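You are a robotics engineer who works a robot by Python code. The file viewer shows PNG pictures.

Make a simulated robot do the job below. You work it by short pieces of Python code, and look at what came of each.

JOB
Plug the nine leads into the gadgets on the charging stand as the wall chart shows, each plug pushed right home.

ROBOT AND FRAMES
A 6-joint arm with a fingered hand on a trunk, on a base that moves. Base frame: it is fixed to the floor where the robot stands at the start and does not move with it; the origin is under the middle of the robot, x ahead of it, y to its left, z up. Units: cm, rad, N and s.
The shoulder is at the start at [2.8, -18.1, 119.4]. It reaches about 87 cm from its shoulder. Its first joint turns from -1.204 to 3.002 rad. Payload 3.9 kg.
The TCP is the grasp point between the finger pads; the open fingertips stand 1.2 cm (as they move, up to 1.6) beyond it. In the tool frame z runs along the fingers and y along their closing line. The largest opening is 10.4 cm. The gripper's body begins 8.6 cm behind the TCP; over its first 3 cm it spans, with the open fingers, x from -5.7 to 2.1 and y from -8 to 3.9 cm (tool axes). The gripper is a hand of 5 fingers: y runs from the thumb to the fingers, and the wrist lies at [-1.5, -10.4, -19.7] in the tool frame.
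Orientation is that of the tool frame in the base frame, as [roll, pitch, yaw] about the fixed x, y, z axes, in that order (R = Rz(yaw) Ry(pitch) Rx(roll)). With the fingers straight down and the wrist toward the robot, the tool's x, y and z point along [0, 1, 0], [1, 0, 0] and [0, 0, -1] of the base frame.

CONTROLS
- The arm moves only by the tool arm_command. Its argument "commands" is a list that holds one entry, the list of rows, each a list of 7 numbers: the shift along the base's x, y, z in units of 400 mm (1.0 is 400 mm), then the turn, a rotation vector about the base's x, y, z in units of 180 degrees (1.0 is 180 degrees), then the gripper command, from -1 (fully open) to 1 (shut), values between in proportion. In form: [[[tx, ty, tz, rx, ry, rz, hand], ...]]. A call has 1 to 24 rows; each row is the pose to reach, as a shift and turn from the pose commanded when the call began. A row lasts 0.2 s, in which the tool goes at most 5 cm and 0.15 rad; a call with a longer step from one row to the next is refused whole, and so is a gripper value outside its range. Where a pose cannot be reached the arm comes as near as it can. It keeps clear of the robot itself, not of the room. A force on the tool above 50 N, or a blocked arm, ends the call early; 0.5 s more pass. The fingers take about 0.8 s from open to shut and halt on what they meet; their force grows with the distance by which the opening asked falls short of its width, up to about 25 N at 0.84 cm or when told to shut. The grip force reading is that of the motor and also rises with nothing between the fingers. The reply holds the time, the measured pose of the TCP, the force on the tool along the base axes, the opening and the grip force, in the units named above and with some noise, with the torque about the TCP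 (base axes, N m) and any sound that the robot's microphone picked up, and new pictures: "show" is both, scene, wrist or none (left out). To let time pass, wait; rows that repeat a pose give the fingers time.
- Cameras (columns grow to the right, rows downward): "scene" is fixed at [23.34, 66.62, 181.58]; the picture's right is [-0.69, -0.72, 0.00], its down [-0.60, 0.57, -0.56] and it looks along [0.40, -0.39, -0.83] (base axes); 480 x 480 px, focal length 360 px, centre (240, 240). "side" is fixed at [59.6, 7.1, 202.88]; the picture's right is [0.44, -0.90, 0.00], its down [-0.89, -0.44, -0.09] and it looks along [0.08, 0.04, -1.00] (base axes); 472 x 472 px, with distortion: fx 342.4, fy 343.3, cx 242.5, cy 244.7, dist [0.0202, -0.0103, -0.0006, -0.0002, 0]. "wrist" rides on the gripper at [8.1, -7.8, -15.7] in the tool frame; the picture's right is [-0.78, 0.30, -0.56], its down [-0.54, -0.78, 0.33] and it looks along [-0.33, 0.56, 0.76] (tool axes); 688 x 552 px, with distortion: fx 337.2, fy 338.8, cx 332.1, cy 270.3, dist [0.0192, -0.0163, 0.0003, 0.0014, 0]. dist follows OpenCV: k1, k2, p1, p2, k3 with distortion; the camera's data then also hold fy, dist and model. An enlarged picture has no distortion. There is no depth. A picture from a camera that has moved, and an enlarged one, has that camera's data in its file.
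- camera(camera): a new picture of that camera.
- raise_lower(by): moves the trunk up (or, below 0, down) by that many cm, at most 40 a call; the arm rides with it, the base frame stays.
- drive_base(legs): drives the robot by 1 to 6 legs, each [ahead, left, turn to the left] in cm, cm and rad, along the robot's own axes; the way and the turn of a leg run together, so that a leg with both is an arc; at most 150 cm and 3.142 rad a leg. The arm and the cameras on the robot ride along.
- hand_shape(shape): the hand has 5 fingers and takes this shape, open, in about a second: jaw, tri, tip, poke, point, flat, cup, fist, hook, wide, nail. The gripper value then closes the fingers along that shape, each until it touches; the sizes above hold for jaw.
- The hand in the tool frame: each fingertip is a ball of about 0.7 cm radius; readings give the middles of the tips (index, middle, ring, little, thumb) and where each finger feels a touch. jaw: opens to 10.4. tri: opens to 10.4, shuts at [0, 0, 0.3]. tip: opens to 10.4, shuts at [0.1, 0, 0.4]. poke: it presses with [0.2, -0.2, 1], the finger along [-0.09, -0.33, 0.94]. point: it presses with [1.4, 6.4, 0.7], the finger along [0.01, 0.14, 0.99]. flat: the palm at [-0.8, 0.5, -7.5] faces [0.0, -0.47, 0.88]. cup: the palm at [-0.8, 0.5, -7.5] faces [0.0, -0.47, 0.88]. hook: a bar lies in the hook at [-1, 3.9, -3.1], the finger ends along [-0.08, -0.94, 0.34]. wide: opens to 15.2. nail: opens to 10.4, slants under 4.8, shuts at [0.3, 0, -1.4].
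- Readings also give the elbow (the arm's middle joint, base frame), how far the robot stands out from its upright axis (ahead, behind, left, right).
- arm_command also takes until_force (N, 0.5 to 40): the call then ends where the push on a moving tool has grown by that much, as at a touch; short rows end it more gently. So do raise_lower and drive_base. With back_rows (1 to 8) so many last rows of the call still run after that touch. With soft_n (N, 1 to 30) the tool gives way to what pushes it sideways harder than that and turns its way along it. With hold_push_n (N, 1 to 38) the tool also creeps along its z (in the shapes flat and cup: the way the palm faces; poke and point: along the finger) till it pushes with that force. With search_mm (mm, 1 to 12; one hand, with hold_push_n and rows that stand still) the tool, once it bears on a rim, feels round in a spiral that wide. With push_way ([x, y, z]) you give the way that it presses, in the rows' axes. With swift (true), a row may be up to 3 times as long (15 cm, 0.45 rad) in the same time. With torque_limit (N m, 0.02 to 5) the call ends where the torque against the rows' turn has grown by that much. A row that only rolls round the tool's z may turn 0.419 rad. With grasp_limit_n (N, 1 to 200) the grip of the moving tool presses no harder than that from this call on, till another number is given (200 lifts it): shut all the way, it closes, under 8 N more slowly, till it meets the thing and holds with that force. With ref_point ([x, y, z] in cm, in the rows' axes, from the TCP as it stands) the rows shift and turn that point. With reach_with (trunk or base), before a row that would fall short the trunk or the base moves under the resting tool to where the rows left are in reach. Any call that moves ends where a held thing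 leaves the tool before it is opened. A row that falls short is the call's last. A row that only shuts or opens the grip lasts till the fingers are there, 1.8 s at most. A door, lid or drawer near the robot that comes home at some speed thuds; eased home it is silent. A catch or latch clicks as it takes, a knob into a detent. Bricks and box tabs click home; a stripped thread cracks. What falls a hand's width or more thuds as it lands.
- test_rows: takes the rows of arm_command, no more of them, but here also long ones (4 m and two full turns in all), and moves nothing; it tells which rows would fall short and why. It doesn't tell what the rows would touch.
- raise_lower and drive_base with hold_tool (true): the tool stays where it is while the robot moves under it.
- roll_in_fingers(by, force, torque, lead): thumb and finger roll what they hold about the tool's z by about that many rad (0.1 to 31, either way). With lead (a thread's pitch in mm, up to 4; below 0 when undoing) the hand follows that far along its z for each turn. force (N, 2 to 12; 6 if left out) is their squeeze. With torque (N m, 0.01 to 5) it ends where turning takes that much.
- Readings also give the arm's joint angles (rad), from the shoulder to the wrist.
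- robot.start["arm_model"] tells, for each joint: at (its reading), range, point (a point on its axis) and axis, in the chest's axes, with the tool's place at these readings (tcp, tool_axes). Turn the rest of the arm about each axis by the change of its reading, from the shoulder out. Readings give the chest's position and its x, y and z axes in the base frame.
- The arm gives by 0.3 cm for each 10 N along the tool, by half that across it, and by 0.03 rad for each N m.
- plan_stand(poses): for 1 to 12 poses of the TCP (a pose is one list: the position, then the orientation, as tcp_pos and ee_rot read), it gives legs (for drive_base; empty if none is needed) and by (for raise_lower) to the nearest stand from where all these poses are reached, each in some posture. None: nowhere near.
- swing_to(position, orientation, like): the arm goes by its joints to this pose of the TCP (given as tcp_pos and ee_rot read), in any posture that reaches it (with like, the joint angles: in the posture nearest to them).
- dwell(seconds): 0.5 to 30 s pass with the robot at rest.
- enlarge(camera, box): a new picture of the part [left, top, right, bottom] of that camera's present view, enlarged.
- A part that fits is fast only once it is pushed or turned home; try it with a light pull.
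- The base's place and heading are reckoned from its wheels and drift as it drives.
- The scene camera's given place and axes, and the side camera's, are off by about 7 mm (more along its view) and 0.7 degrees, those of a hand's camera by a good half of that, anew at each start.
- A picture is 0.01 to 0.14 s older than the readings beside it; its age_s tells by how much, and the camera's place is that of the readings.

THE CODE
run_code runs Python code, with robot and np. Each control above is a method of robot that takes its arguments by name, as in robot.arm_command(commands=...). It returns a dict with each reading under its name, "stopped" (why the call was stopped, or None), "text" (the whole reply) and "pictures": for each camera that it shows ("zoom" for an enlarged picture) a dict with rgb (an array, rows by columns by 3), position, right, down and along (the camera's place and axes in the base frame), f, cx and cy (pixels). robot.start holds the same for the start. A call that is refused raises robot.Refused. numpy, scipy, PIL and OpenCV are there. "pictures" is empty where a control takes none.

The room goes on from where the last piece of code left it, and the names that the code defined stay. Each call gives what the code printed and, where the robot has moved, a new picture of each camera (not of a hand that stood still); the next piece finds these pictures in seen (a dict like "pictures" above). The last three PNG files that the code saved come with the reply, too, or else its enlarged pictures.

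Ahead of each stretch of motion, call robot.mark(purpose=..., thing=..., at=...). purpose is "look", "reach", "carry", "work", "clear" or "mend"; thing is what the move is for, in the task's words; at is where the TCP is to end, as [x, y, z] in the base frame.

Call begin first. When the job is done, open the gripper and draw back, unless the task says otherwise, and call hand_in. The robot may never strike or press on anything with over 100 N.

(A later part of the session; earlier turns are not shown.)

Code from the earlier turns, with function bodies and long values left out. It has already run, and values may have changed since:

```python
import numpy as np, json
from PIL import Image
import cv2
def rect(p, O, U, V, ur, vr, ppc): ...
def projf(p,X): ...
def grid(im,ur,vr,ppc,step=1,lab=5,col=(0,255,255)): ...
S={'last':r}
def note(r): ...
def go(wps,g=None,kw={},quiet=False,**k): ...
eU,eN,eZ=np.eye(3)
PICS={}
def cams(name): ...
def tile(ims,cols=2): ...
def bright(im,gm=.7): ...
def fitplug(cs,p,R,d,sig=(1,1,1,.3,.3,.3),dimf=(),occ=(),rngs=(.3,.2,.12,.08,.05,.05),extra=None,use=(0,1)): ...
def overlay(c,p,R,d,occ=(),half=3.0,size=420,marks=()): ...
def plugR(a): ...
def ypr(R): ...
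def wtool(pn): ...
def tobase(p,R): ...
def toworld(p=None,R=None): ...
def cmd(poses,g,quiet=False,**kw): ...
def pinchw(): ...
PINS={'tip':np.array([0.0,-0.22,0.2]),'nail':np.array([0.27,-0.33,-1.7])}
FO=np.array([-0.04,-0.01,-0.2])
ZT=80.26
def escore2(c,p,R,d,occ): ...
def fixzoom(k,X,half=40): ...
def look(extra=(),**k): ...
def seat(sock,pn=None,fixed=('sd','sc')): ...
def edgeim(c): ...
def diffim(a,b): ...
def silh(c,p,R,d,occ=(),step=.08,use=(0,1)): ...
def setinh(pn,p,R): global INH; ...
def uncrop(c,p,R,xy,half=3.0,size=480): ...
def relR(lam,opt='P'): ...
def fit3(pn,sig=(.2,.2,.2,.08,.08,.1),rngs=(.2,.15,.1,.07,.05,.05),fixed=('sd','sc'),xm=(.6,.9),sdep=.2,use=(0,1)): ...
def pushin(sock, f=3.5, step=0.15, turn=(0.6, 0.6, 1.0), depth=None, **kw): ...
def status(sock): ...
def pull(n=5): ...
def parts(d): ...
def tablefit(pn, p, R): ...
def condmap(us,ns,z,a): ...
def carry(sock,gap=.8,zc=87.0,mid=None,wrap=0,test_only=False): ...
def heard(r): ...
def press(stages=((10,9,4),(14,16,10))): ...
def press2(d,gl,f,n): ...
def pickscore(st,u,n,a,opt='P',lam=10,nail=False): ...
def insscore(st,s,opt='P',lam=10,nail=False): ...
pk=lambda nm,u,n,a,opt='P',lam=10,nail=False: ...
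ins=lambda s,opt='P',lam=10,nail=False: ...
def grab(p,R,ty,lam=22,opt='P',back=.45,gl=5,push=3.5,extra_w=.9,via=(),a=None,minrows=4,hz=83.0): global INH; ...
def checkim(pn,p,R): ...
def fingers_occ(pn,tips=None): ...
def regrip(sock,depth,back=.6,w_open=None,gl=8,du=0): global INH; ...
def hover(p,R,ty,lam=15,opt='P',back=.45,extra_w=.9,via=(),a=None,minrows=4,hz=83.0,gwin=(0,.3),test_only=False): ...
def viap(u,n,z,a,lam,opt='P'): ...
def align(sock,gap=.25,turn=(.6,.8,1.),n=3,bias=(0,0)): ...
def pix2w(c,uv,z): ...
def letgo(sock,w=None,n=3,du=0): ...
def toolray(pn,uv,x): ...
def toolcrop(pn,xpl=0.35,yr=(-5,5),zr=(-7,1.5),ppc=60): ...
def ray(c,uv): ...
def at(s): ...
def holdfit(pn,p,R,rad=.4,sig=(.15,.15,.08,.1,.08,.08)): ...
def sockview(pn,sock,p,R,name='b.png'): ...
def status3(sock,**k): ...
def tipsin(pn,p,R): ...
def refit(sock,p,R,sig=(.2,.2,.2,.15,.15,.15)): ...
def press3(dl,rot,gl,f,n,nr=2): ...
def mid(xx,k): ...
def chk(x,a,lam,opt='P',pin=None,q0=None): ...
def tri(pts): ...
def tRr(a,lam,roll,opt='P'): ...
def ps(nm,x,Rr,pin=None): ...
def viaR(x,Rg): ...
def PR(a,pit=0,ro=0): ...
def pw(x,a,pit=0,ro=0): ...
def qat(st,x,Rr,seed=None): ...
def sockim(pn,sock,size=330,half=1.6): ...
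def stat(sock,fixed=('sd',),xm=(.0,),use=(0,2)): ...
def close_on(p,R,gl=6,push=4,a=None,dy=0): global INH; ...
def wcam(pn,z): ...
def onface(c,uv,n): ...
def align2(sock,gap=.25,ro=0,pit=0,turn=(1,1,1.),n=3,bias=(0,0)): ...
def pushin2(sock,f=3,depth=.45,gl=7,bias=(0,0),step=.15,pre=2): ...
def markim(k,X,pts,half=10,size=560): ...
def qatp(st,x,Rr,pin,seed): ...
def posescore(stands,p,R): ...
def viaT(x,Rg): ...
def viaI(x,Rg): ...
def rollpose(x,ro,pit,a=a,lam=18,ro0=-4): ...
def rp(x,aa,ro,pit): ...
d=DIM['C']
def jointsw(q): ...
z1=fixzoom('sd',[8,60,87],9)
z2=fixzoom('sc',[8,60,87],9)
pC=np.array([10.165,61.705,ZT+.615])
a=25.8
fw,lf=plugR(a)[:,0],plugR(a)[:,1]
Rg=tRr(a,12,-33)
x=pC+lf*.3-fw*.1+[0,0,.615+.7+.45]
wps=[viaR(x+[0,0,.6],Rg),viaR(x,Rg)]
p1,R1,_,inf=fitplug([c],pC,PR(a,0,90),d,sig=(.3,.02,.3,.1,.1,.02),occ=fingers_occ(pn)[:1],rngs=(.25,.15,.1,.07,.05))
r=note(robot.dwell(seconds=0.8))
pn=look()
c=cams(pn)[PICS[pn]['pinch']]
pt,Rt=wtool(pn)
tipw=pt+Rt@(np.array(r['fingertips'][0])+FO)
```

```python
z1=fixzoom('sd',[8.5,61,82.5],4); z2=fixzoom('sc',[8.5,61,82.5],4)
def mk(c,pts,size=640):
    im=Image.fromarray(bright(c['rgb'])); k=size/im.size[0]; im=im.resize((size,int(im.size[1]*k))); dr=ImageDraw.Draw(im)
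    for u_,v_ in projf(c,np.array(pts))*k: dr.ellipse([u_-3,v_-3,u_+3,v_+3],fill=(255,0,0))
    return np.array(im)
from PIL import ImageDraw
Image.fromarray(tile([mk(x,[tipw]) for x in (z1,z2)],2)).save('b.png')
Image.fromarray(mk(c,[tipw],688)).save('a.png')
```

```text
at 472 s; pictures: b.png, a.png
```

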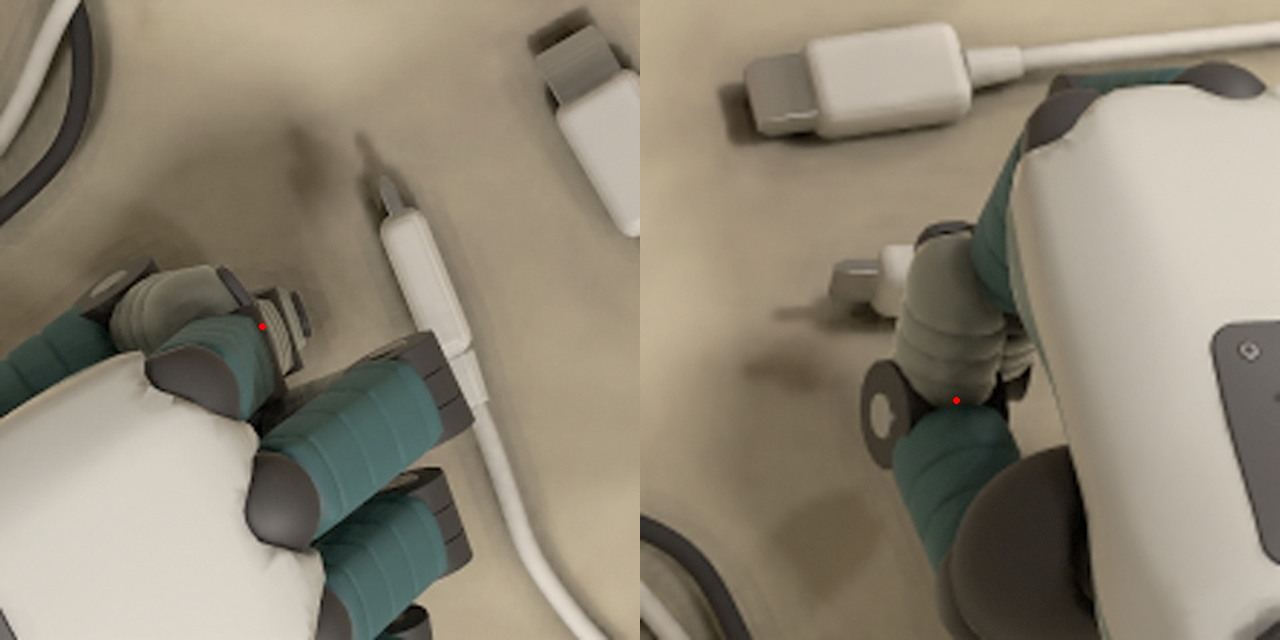

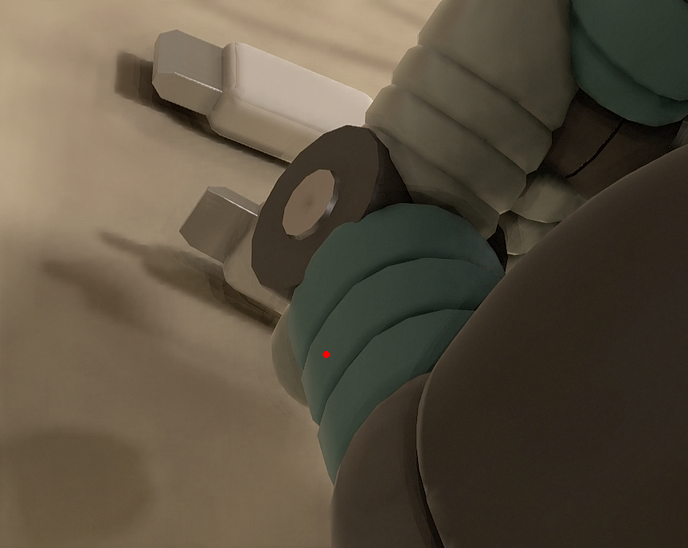

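```python
PINS['poke']=np.array(S['last']['fingertips'][0])+FO; PIN=PINS['poke']
Rg=tRr(a,12,-33); x=pC-lf*.33-fw*.1+[0,0,.615+.7+.35]; x0=pinchw()
wps=[viaR(x0+(x-x0)*[.3,.3,1.1],Rg),viaR(x,Rg)]
robot.mark(purpose='mend',thing='small white plug standing on its edge',at=list(map(float,wps[-1][0])))
r=go(wps,-1.0,minrows=4); print(r['fingertips'])
pn=look(); c=cams(pn)[PICS[pn]['pinch']]
pt,Rt=wtool(pn); tipw=pt+Rt@(np.array(r['fingertips'][0])+FO); print(tipw,(tipw-pC)@plugR(a))
z1=fixzoom('sd',pC,3); 
Image.fromarray(tile([mk(z1,[tipw,pC+fw*1.28+[0,0,.6],pC-fw*1.28+[0,0,.6]]),bright(overlay(c,pC,PR(a,0,90),d,size=640,half=3))],2)).save('a.png')
```

```text
t 473.2 tcp [11.197 61.349 82.88 ] F [-0.616  0.348 -0.2  ] w 0.0 gf 0.1 q [-0.227  0.412  1.916 -0.791 -1.148  1.564] stop None
    ["joints allow a turn about the tool's z of: [1.396, -1.047]"]
[[0.44, -0.94, -0.01], [-0.99, -0.41, -4.63], [-2.44, -0.71, -5.45], [-3.67, -0.95, -6.17], [1.51, 0.93, -3.96]]
w156 n 11 jit [ 0.2    0.077 -0.048 -0.    -0.001  0.   ] tool [11.619 61.976 82.922]
[10.607 61.873 82.651] [-0.041 -0.472  1.776]
at 473 s; pictures: scene, wrist, side, a.png
```

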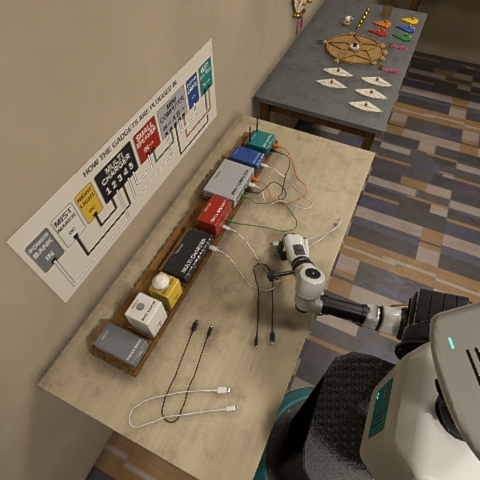

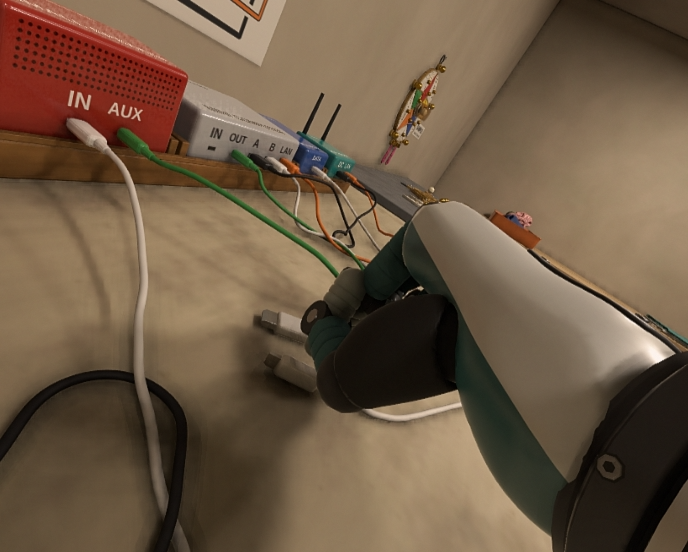

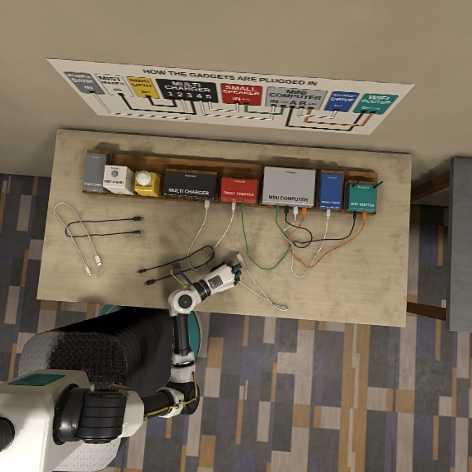

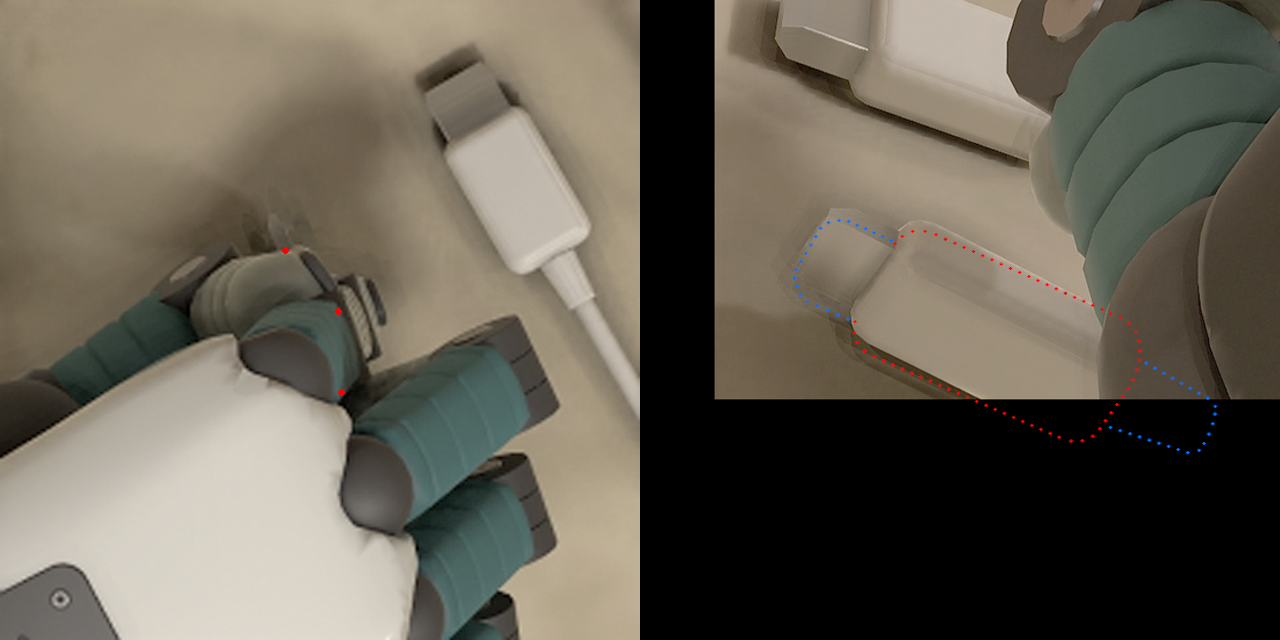

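```python
x0=pinchw(); _,Rw=toworld(); xs=pC-lf*.33-fw*.1; print(x0,xs)
poses=[viaR([xs[0],xs[1],z_],Rw) for z_ in np.arange(x0[2]-.12,ZT+1.23+.7-.5,-.12)]
r=cmd(poses,-1.0,until_force=1.5); print((pinchw()-pC)@plugR(a))
pn=look(); c=cams(pn)[PICS[pn]['pinch']]
pt,Rt=wtool(pn); tipw=pt+Rt@(np.array(r['fingertips'][0])+FO); print(tipw,(tipw-pC)@plugR(a),r['fingertips'][0])
if r.get('touch') is not None: print(r['touch'])
Image.fromarray(bright(overlay(c,pC,PR(a,0,90),d,size=640,half=3))).save('a.png')
```

```text
[10.607 61.873 82.651] [10.506 61.759 80.875]
t 475.2 tcp [11.12  61.261 82.12 ] F [-0.466  0.182  1.3  ] w 0.0 gf 0.1 q [-0.236  0.401  1.901 -0.81  -1.131  1.585] stop stopped in row 8: the force on the tool changed by as much as was asked; the commanded pose now lies on the row's line, as far along as the tool got
    ['touch: [[0.31, -1.09, 0.3], -, -, -, -]', "joints allow a turn about the tool's z of: [1.396, -1.047]", "stopped in row 8: the force on the tool changed by as much as was asked; the commanded pose now lies on the row's line, as far along as the tool got"]
[-0.085 -0.364  1.016]
w157 n 10 jit [0.113 0.143 0.05  0.001 0.001 0.   ] tool [11.513 61.694 82.207]
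[10.714 61.693 82.088] [-0.25  -0.489  1.213] [0.44, -0.66, -0.01]
[[0.31, -1.09, 0.3], None, None, None, None]
at 476 s; pictures: scene, wrist, side, a.png
```

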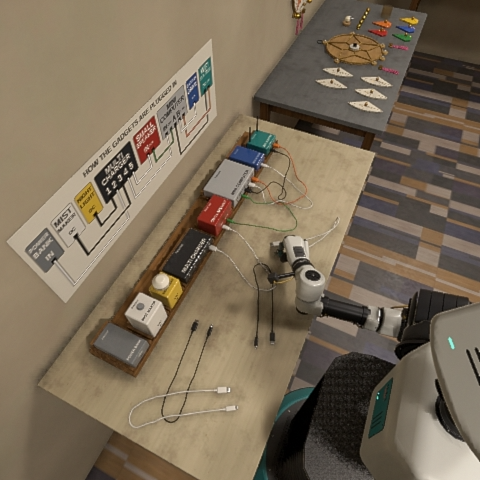

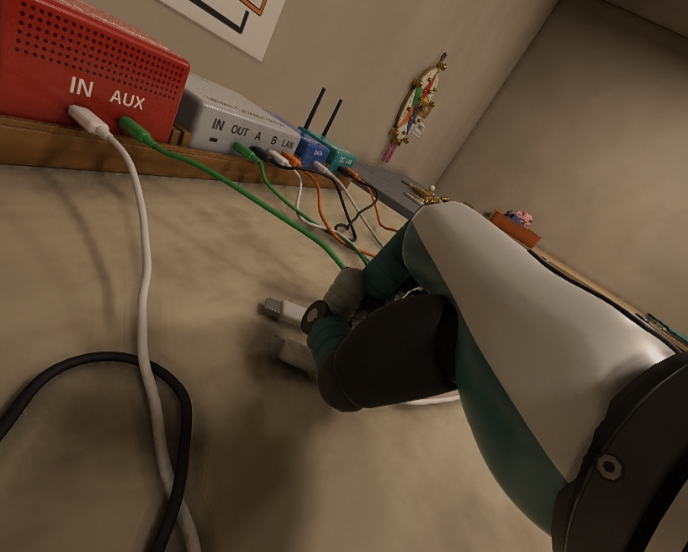

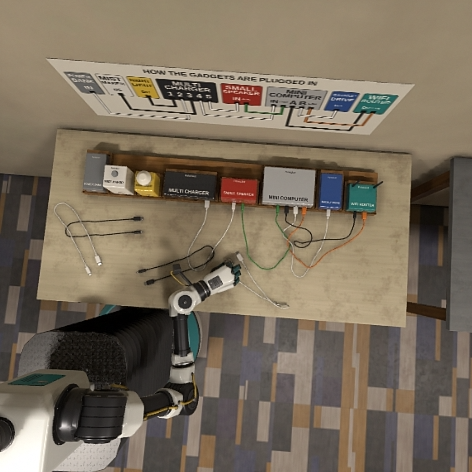

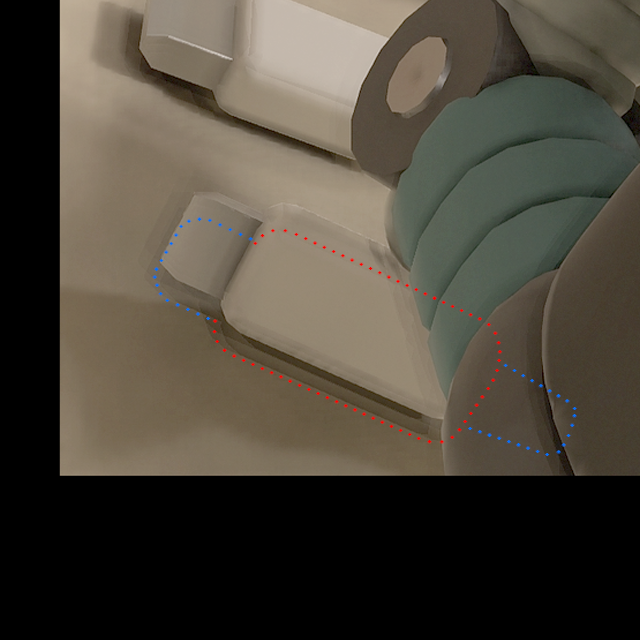

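```python
pw_,Rw=toworld()
poses=[tobase(pw_-lf*s_+[0,0,-.12*s_],Rw) for s_ in (.2,.45,.7,.9)]
r=cmd(poses,-1.0); print(r['fingertips'][0])
pn=look(); c=cams(pn)[PICS[pn]['pinch']]
pt,Rt=wtool(pn); tipw=pt+Rt@(np.array(r['fingertips'][0])+FO); print(tipw,(tipw-pC)@plugR(a),r['fingertips'][0])
res=[]
for ro in (10,30,45,60,75):
    hz=(0.615*abs(np.sin(np.radians(ro)))+0.39*abs(np.cos(np.radians(ro))))
    p1,R1,_,inf=fitplug([c],np.r_[(pC-lf*(.9-ro/100))[:2],ZT+hz],PR(a,0,-ro),d,sig=(.3,.2,.2,.15,.1,.1),occ=(),rngs=(.25,.15,.1,.07,.05)); res.append((escore2(c,p1,R1,d,()),p1,R1)); print(ro,res[-1][0],p1,ypr(R1),inf['inl'])
_,p1,R1=max(res,key=lambda x:x[0])
Image.fromarray(tile([mk(fixzoom('sd',pC,3),[tipw]),bright(overlay(c,p1,R1,d,size=640,half=3))],2)).save('a.png')
```

```text
t 477.2 tcp [11.887 61.659 81.95 ] F [ 0.434 -0.813  0.7  ] w 0.0 gf 0.1 q [-0.225  0.424  1.878 -0.794 -1.124  1.597] stop None
    ["joints allow a turn about the tool's z of: [1.571, -1.047]"]
[0.42, -0.82, -0.06]
w158 n 11 jit [0.056 0.121 0.005 0.    0.    0.   ] tool [12.282 62.228 82.005]
[11.353 62.131 81.837] [-0.133 -1.255  0.962] [0.42, -0.82, -0.06]
10 2.527505397796631 [10.681 61.808 80.667] [ 20.1  -2.  -21.4] [0.66]
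30 2.5336384773254395 [10.649 61.796 80.696] [ 19.1  -3.  -23.9] [0.65]
45 2.4559290409088135 [10.46  61.752 80.846] [ 23.9   1.3 -48. ] [0.64]
60 2.517641067504883 [10.39  61.73  80.908] [ 23.9   1.3 -49.9] [0.66]
75 2.566389560699463 [10.394 61.74  80.901] [ 23.4   0.7 -85.4] [0.69]
at 477 s; pictures: scene, wrist, side, a.png
```

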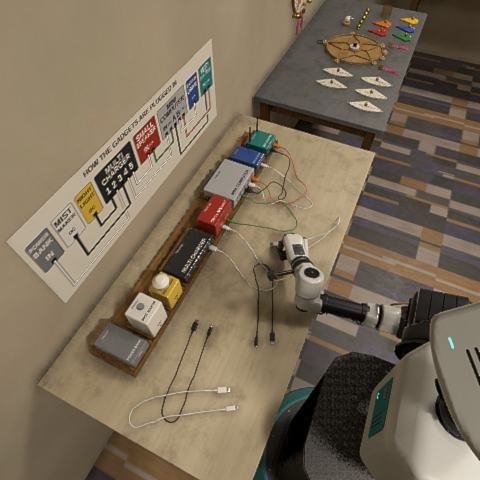

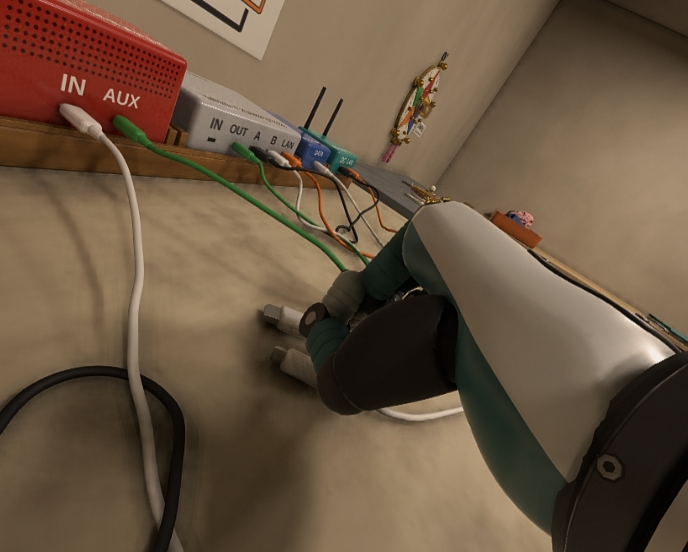

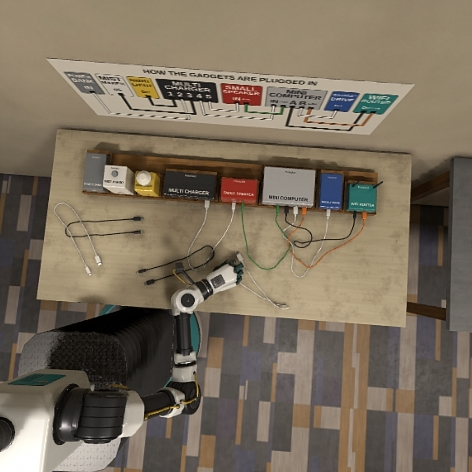

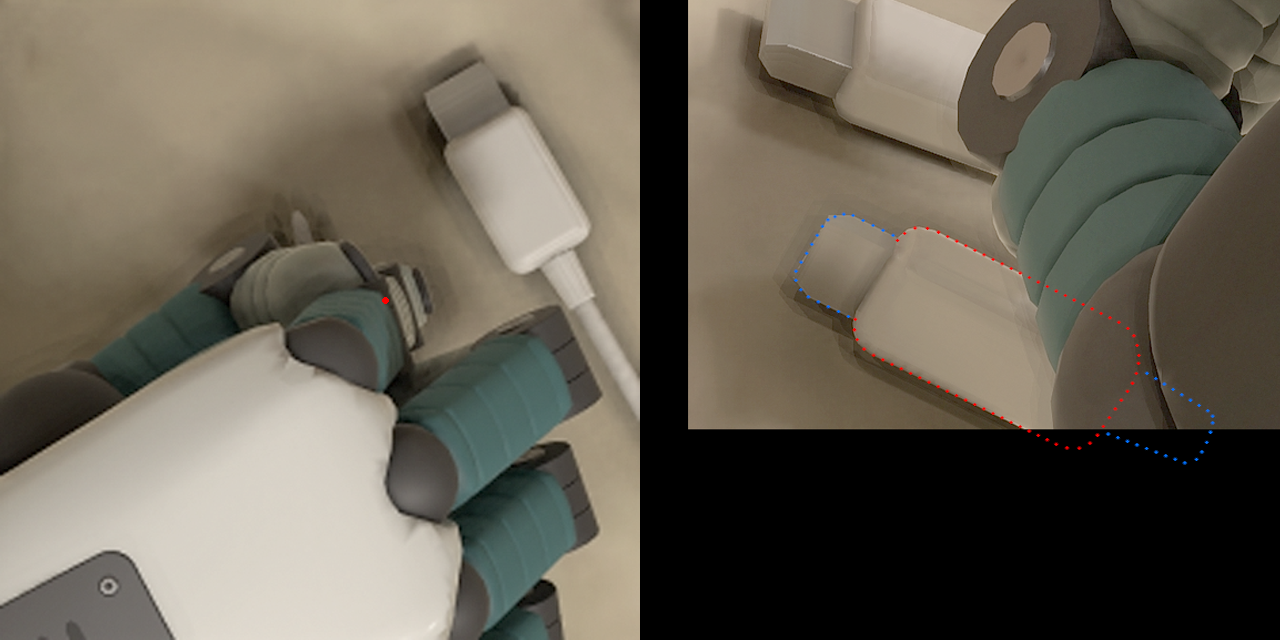

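```python
def wire(c,p,R,size=560,half=2.0,cen=None):
    cen=p if cen is None else cen
    uv0=projf(c,np.array([cen]))[0]; s_=np.linalg.norm(projf(c,np.array([cen+fw]))[0]-uv0); h=half*s_
    k=size/(2*h); M=np.array([[k,0,-k*(uv0[0]-h)],[0,k,-k*(uv0[1]-h)]]); im=cv2.warpAffine(bright(c['rgb']),M,(size,size),flags=cv2.INTER_CUBIC)
    if R is not None:
        t=np.linspace(0,2*np.pi,80); r_=.27
        cs_=np.c_[np.sign(np.cos(t))*(.615-r_)+r_*np.cos(t),np.sign(np.sin(t))*(.39-r_)+r_*np.sin(t)]
        for x_,cs2,col in ((1.2,cs_,(255,0,0)),(1.965,np.c_[np.sign(np.cos(t))*.29+.125*np.cos(t),.125*np.sin(t)],(0,80,255))):
            for u_,v_ in projf(c,p+np.c_[np.full(80,x_),cs2]@R.T): cv2.circle(im,(int(k*(u_-uv0[0]+h)),int(k*(v_-uv0[1]+h))),1,col,-1)
    return im
import cv2
ims=[wire(cams(n_)[PICS[n_]['pinch']],pC,None,cen=pC+fw*.6) for n_ in ('w156','w157','w158')]
Image.fromarray(tile(ims,3)).save('a.png')
for n_ in ('w156','w157','w158'):
    c=cams(n_)[PICS[n_]['pinch']]; v=c['position']-pC if 'position' in c else None; print(n_,[k for k in c.keys()])
```

```text
w156 ['position', 'right', 'down', 'along', 'f', 'cx', 'cy', 'age_s', 'rgb']
w157 ['position', 'right', 'down', 'along', 'f', 'cx', 'cy', 'age_s', 'rgb']
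w158 ['position', 'right', 'down', 'along', 'f', 'cx', 'cy', 'age_s', 'rgb']
at 477 s; pictures: a.png
```

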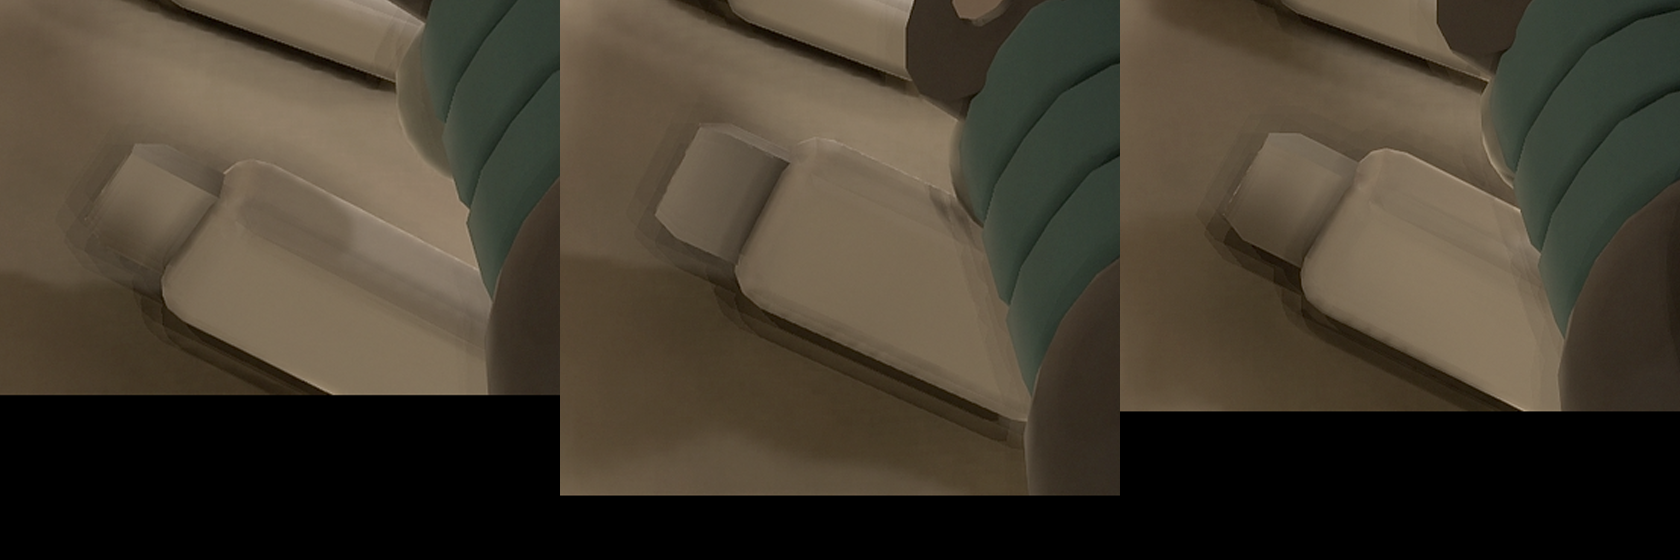

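```python
pC=np.array([10.42,61.78,ZT+.615]); a=23.5; fw,lf=plugR(a)[:,0],plugR(a)[:,1]
x0=pinchw(); Rg=tRr(a+2,12,-37); x=x0+lf*1.17; x[2]=ZT+1.23+.55+.35
print(x0,x,(x-pC)@plugR(a))
wps=[viaR(x0+[0,0,.55],toworld()[1]),viaR(x,Rg)]
robot.mark(purpose='mend',thing='small white plug standing on its edge',at=list(map(float,wps[-1][0])))
r=go(wps,-1.0,minrows=4); print(r['fingertips'][0])
pn=look(); c=cams(pn)[PICS[pn]['pinch']]
pt,Rt=wtool(pn); tipw=pt+Rt@(np.array(r['fingertips'][0])+FO); print(tipw,(tipw-pC)@plugR(a))
z1=fixzoom('sd',pC,3); 
Image.fromarray(tile([mk(z1,[tipw,pC+fw*1.96+[0,0,.4],pC-fw*2.28+[0,0,.2]]),bright(overlay(c,pC,PR(a,0,90),d,size=640,half=3))],2)).save('a.png')
```

```text
[11.271 62.125 81.734] [10.198 61.658 82.39 ] [-0.023  0.252  1.515]
t 478.7 tcp [10.934 61.086 82.85 ] F [ 0.3   -0.332  0.1  ] w 0.0 gf 0.0 q [-0.237  0.375  1.878 -0.92  -1.108  1.62 ] stop None
    ["joints allow a turn about the tool's z of: [1.571, -1.047]"]
[0.39, -0.89, -0.16]
w159 n 10 jit [ 0.197  0.114  0.074  0.001 -0.001  0.   ] tool [11.292 61.763 82.828]
[10.297 61.584 82.63 ] [-0.131  0.191  1.755]
at 479 s; pictures: scene, wrist, side, a.png
```

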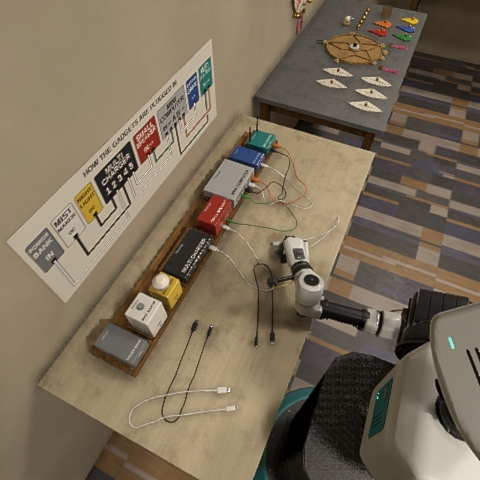

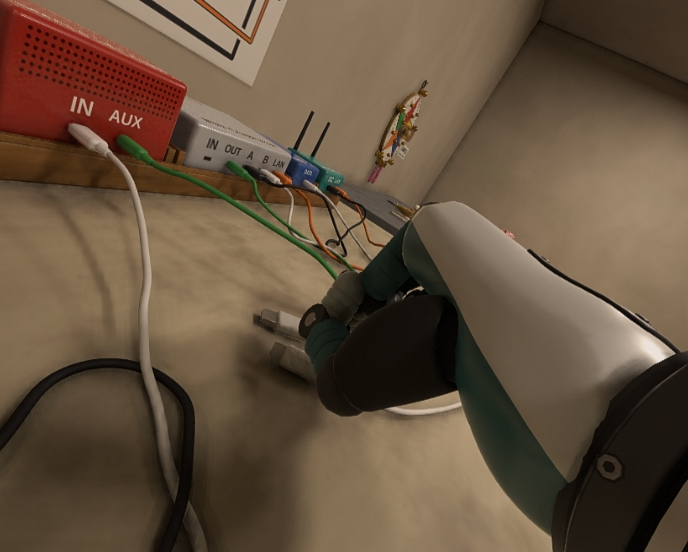

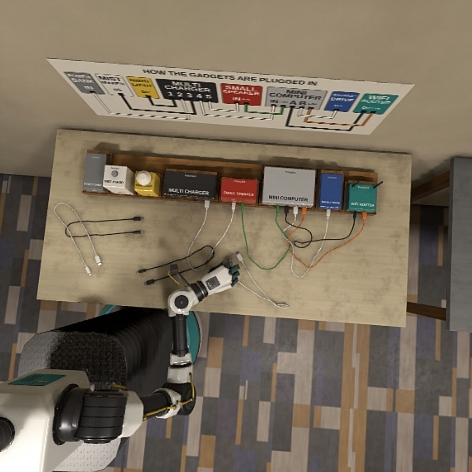

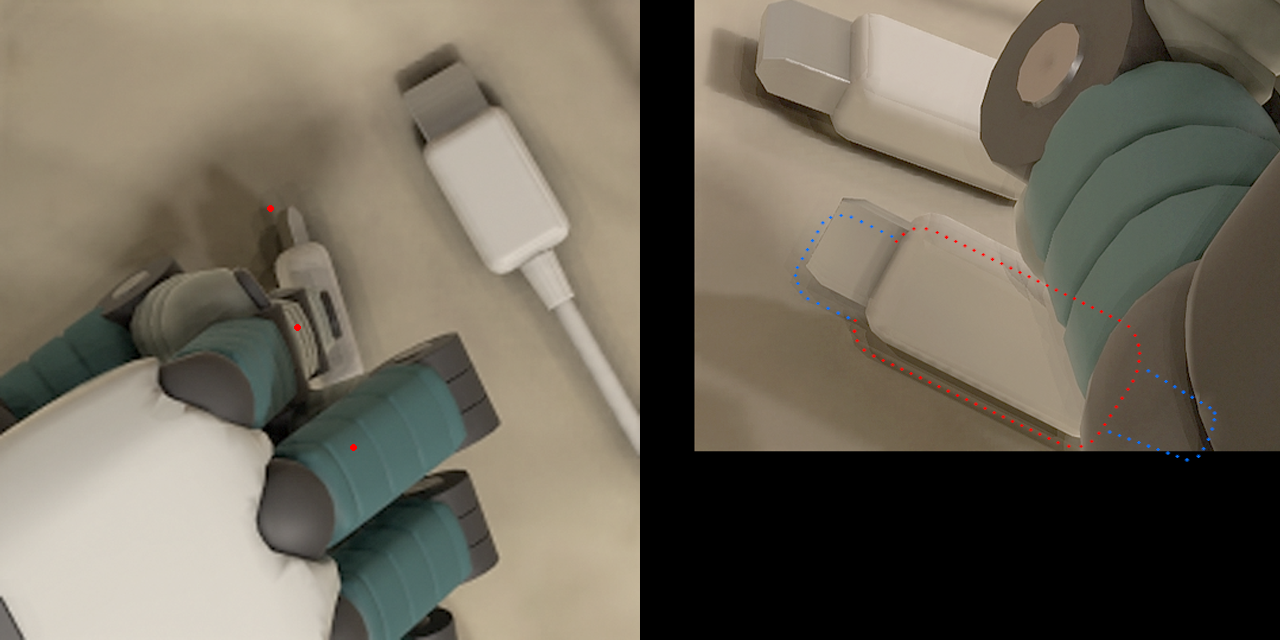

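```python
x0=pinchw(); _,Rw=toworld(); xs=x0-lf*.3
poses=[viaR([xs[0],xs[1],z_],Rw) for z_ in np.arange(x0[2]-.15,ZT+1.2,-.13)]
r=cmd(poses,-1.0,until_force=1.5); print((pinchw()-pC)@plugR(a),r['fingertips'][0])
pw_,Rw=toworld()
poses=[tobase(pw_-lf*s_+[0,0,-.4*s_],Rw) for s_ in (.1,.22,.36,.5,.64,.76,.85,.85)]
r=cmd(poses,-1.0,hold_push_n=1.5,push_way=[0,0,-1]); print(r['fingertips'][0])
pn=look(); c=cams(pn)[PICS[pn]['pinch']]
pt,Rt=wtool(pn); tipw=pt+Rt@(np.array(r['fingertips'][0])+FO); print(tipw,(tipw-pC)@plugR(a))
z1=fixzoom('sd',pC,3); z2=fixzoom('sc',pC,3)
Image.fromarray(tile([mk(z1,[tipw],520),mk(z2,[tipw],520),wire(c,pC,None,520,2.6)],3)).save('a.png')
```

```text
t 480.4 tcp [11.046 61.375 82.28 ] F [-1.332 -0.661  2.9  ] w 0.0 gf 0.1 q [-0.236  0.375  1.857 -0.925 -1.096  1.637] stop stopped in row 6: the force on the tool changed by as much as was asked; the commanded pose now lies on the row's line, as far along as the tool got
    ['touch: [[0.23, -1.21, 0.35], -, -, -, -]', "joints allow a turn about the tool's z of: [1.571, -1.222]", "stopped in row 6: the force on the tool changed by as much as was asked; the commanded pose now lies on the row's line, as far along as the tool got"]
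[ 0.169 -0.068  1.046] [0.43, -0.78, -0.04]
t 482.9 tcp [11.956 61.643 81.74 ] F [ 1.154 -0.343 -0.6  ] w 0.0 gf 0.0 q [-0.23   0.396  1.827 -0.916 -1.084  1.662] stop None
    ["joints allow a turn about the tool's z of: [1.745, -1.222]"]
[0.38, -1.04, -0.22]
w160 n 10 jit [ 0.202  0.095 -0.075 -0.    -0.     0.   ] tool [12.267 62.158 81.782]
[11.142 61.891 81.541] [-0.186 -0.706  0.666]
at 484 s; pictures: scene, wrist, side, a.png
```

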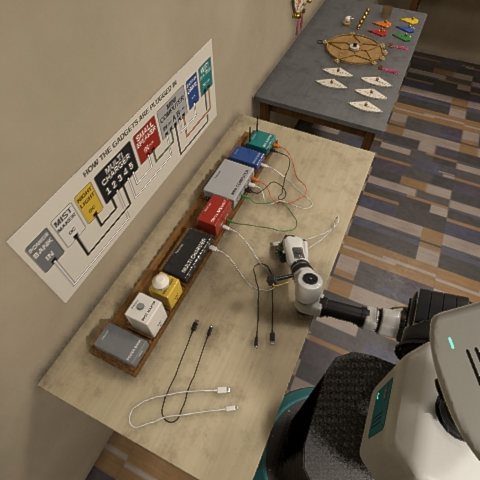

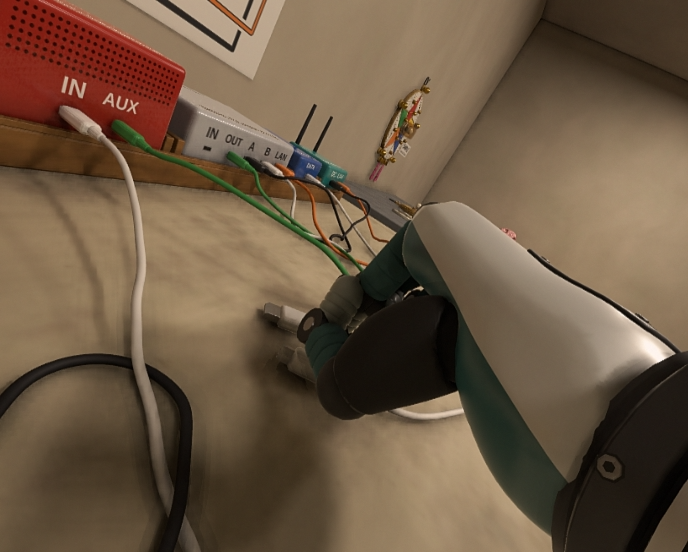

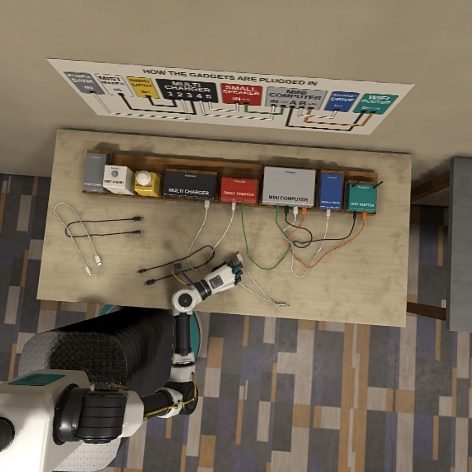

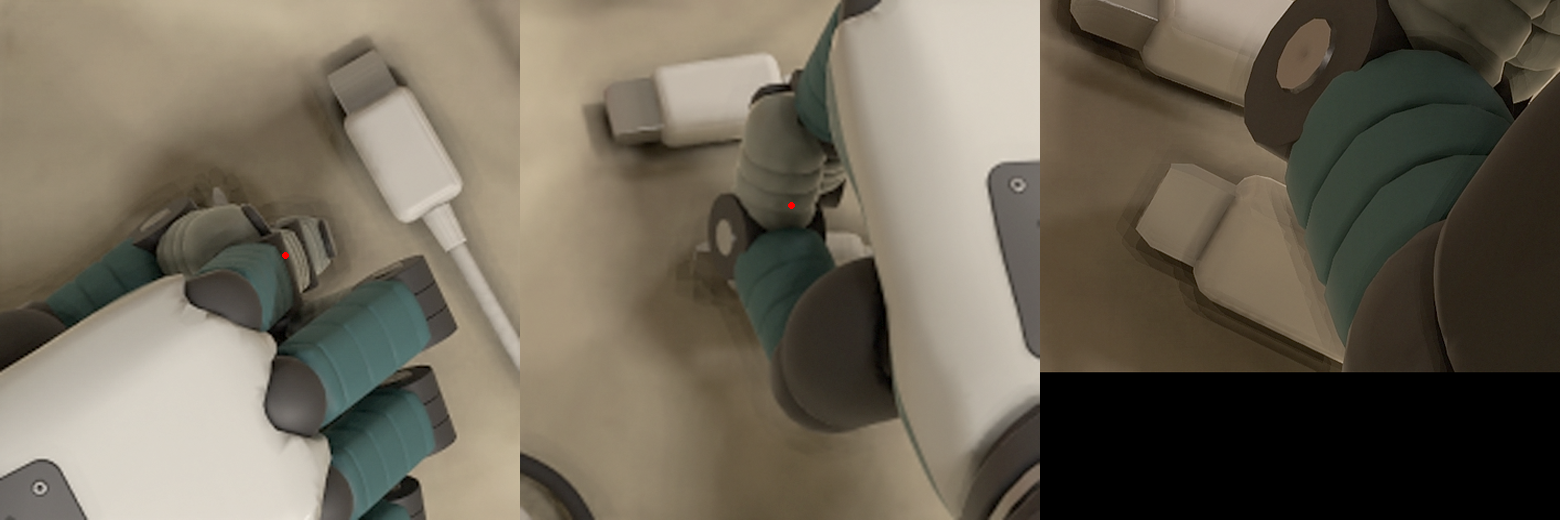

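```python
z1=fixzoom('sd',[23,53,80.5],10); z2=fixzoom('sc',[23,53,80.5],10)
Image.fromarray(tile([mk(z1,[[23,53,80.5]],760),mk(z2,[[23,53,80.5]],760)],2)).save('a.png')
r1=rect(z1,[0,0,ZT+.2],eU,eN,(10,34),(64,44),30); r2=rect(z2,[0,0,ZT+.2],eU,eN,(10,34),(64,44),30)
Image.fromarray(tile([grid(r1,(10,34),(64,44),30),grid(r2,(10,34),(64,44),30)],2)).save('b.png')
print(z1['position'],z2['position'])
```

```text
[ 14.926  58.284 202.107] [-53.621  45.814 182.381]
at 484 s; pictures: a.png, b.png
```

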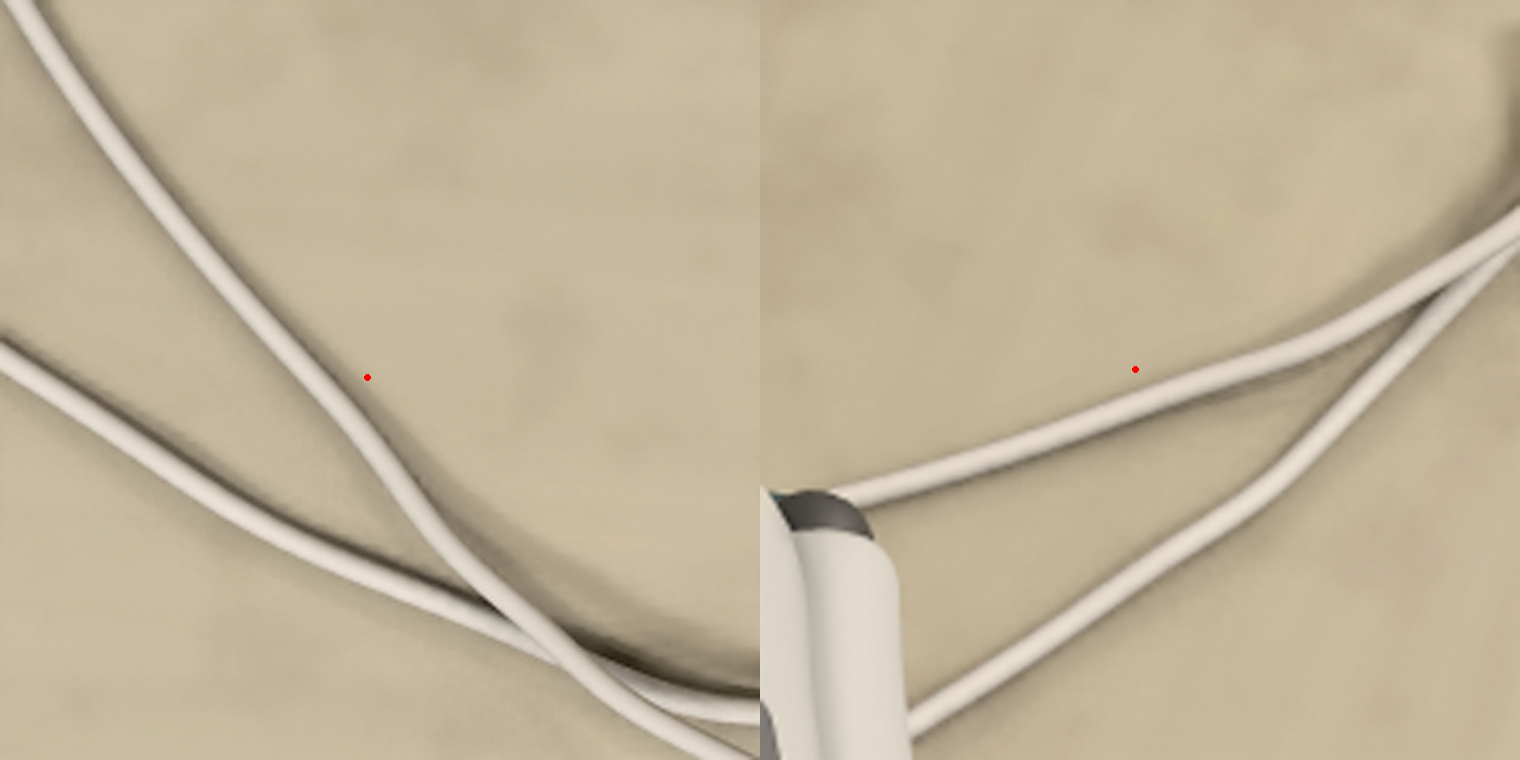

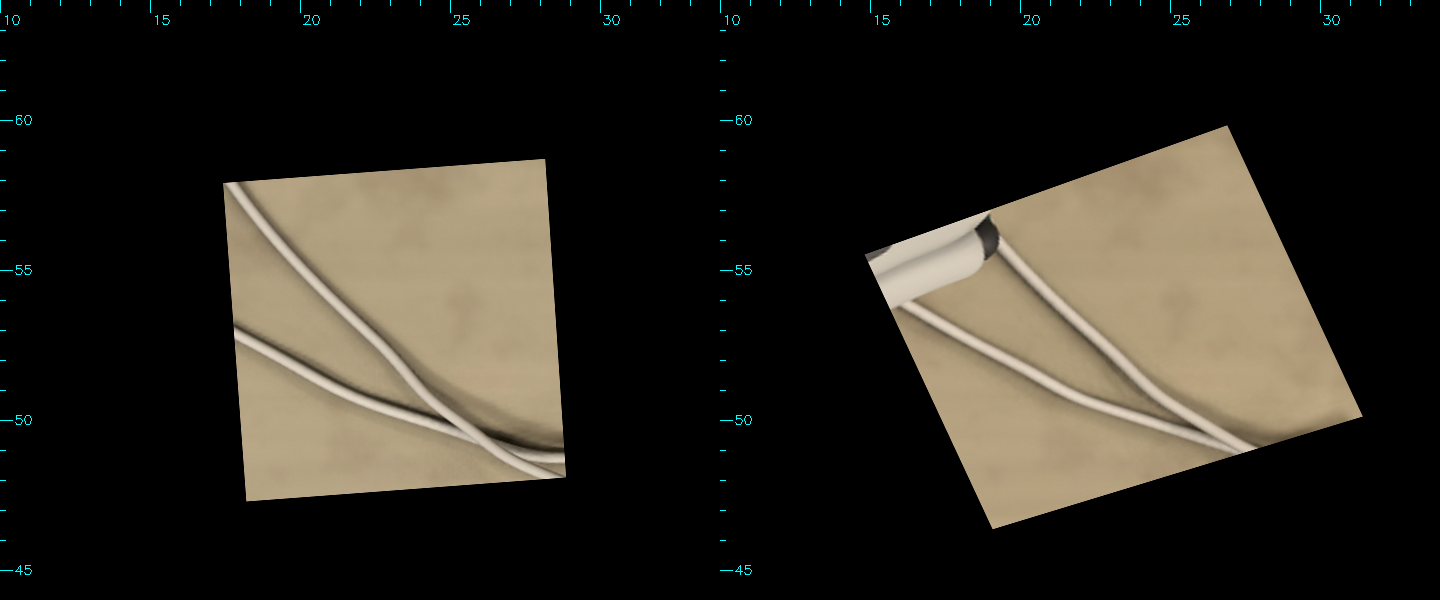

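```python
z1=fixzoom('sd',[29,48,81],10); z2=fixzoom('sc',[29,48,81],10)
r1=rect(z1,[0,0,ZT+.2],eU,eN,(22,37),(55,42),45); r2=rect(z2,[0,0,ZT+.2],eU,eN,(22,37),(55,42),45)
Image.fromarray(tile([grid(r1,(22,37),(55,42),45),grid(r2,(22,37),(55,42),45)],2)).save('b.png')
w_=cams('w153'); print(w_.keys() if hasattr(w_,'keys') else len(w_))
```

```text
3
at 484 s; pictures: b.png
```

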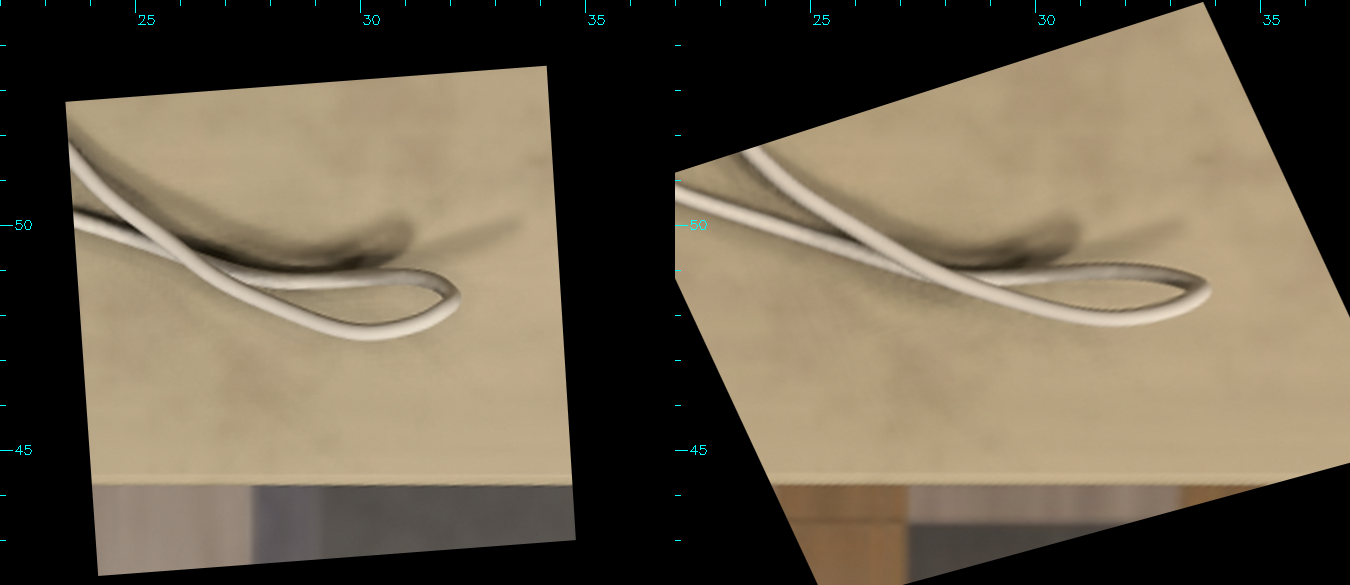

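```python
PIN=np.array([.39,-.9,-.3])
x0=pinchw(); Rg=toworld()[1]; x=pC+lf*.2-fw*.1; x[2]=ZT+1.23+.55+.4
wps=[viaR(x0-lf*.1+[0,0,.8],Rg),viaR(x,Rg)]
robot.mark(purpose='mend',thing='small white plug standing on its edge',at=list(map(float,wps[-1][0])))
r=go(wps,-1.0,minrows=4); print(r['fingertips'][0])
pn=look(); c=cams(pn)[PICS[pn]['pinch']]
pt,Rt=wtool(pn); tipw=pt+Rt@(np.array(r['fingertips'][0])+FO); print(tipw,(tipw-pC)@plugR(a))
z1=fixzoom('sd',pC,3); z2=fixzoom('sc',pC,3)
Image.fromarray(tile([mk(z1,[tipw,pC+fw*1.96+[0,0,.4],pC-fw*1.28+[0,0,.6]],640),mk(z2,[tipw],440),wire(c,pC,None,440,2.6)],3)).save('a.png')
```

```text
t 484.9 tcp [10.821 61.292 82.74 ] F [ 0.082 -0.891  0.3  ] w 0.0 gf 0.1 q [-0.234  0.368  1.874 -0.923 -1.105  1.62 ] stop None
    ["joints allow a turn about the tool's z of: [1.571, -1.222]"]
[0.38, -0.87, -0.03]
w161 n 10 jit [-0.008  0.096 -0.031  0.     0.    -0.   ] tool [11.201 61.766 82.719]
[10.282 61.641 82.43 ] [-0.073  0.182  1.555]
at 485 s; pictures: scene, wrist, side, a.png
```

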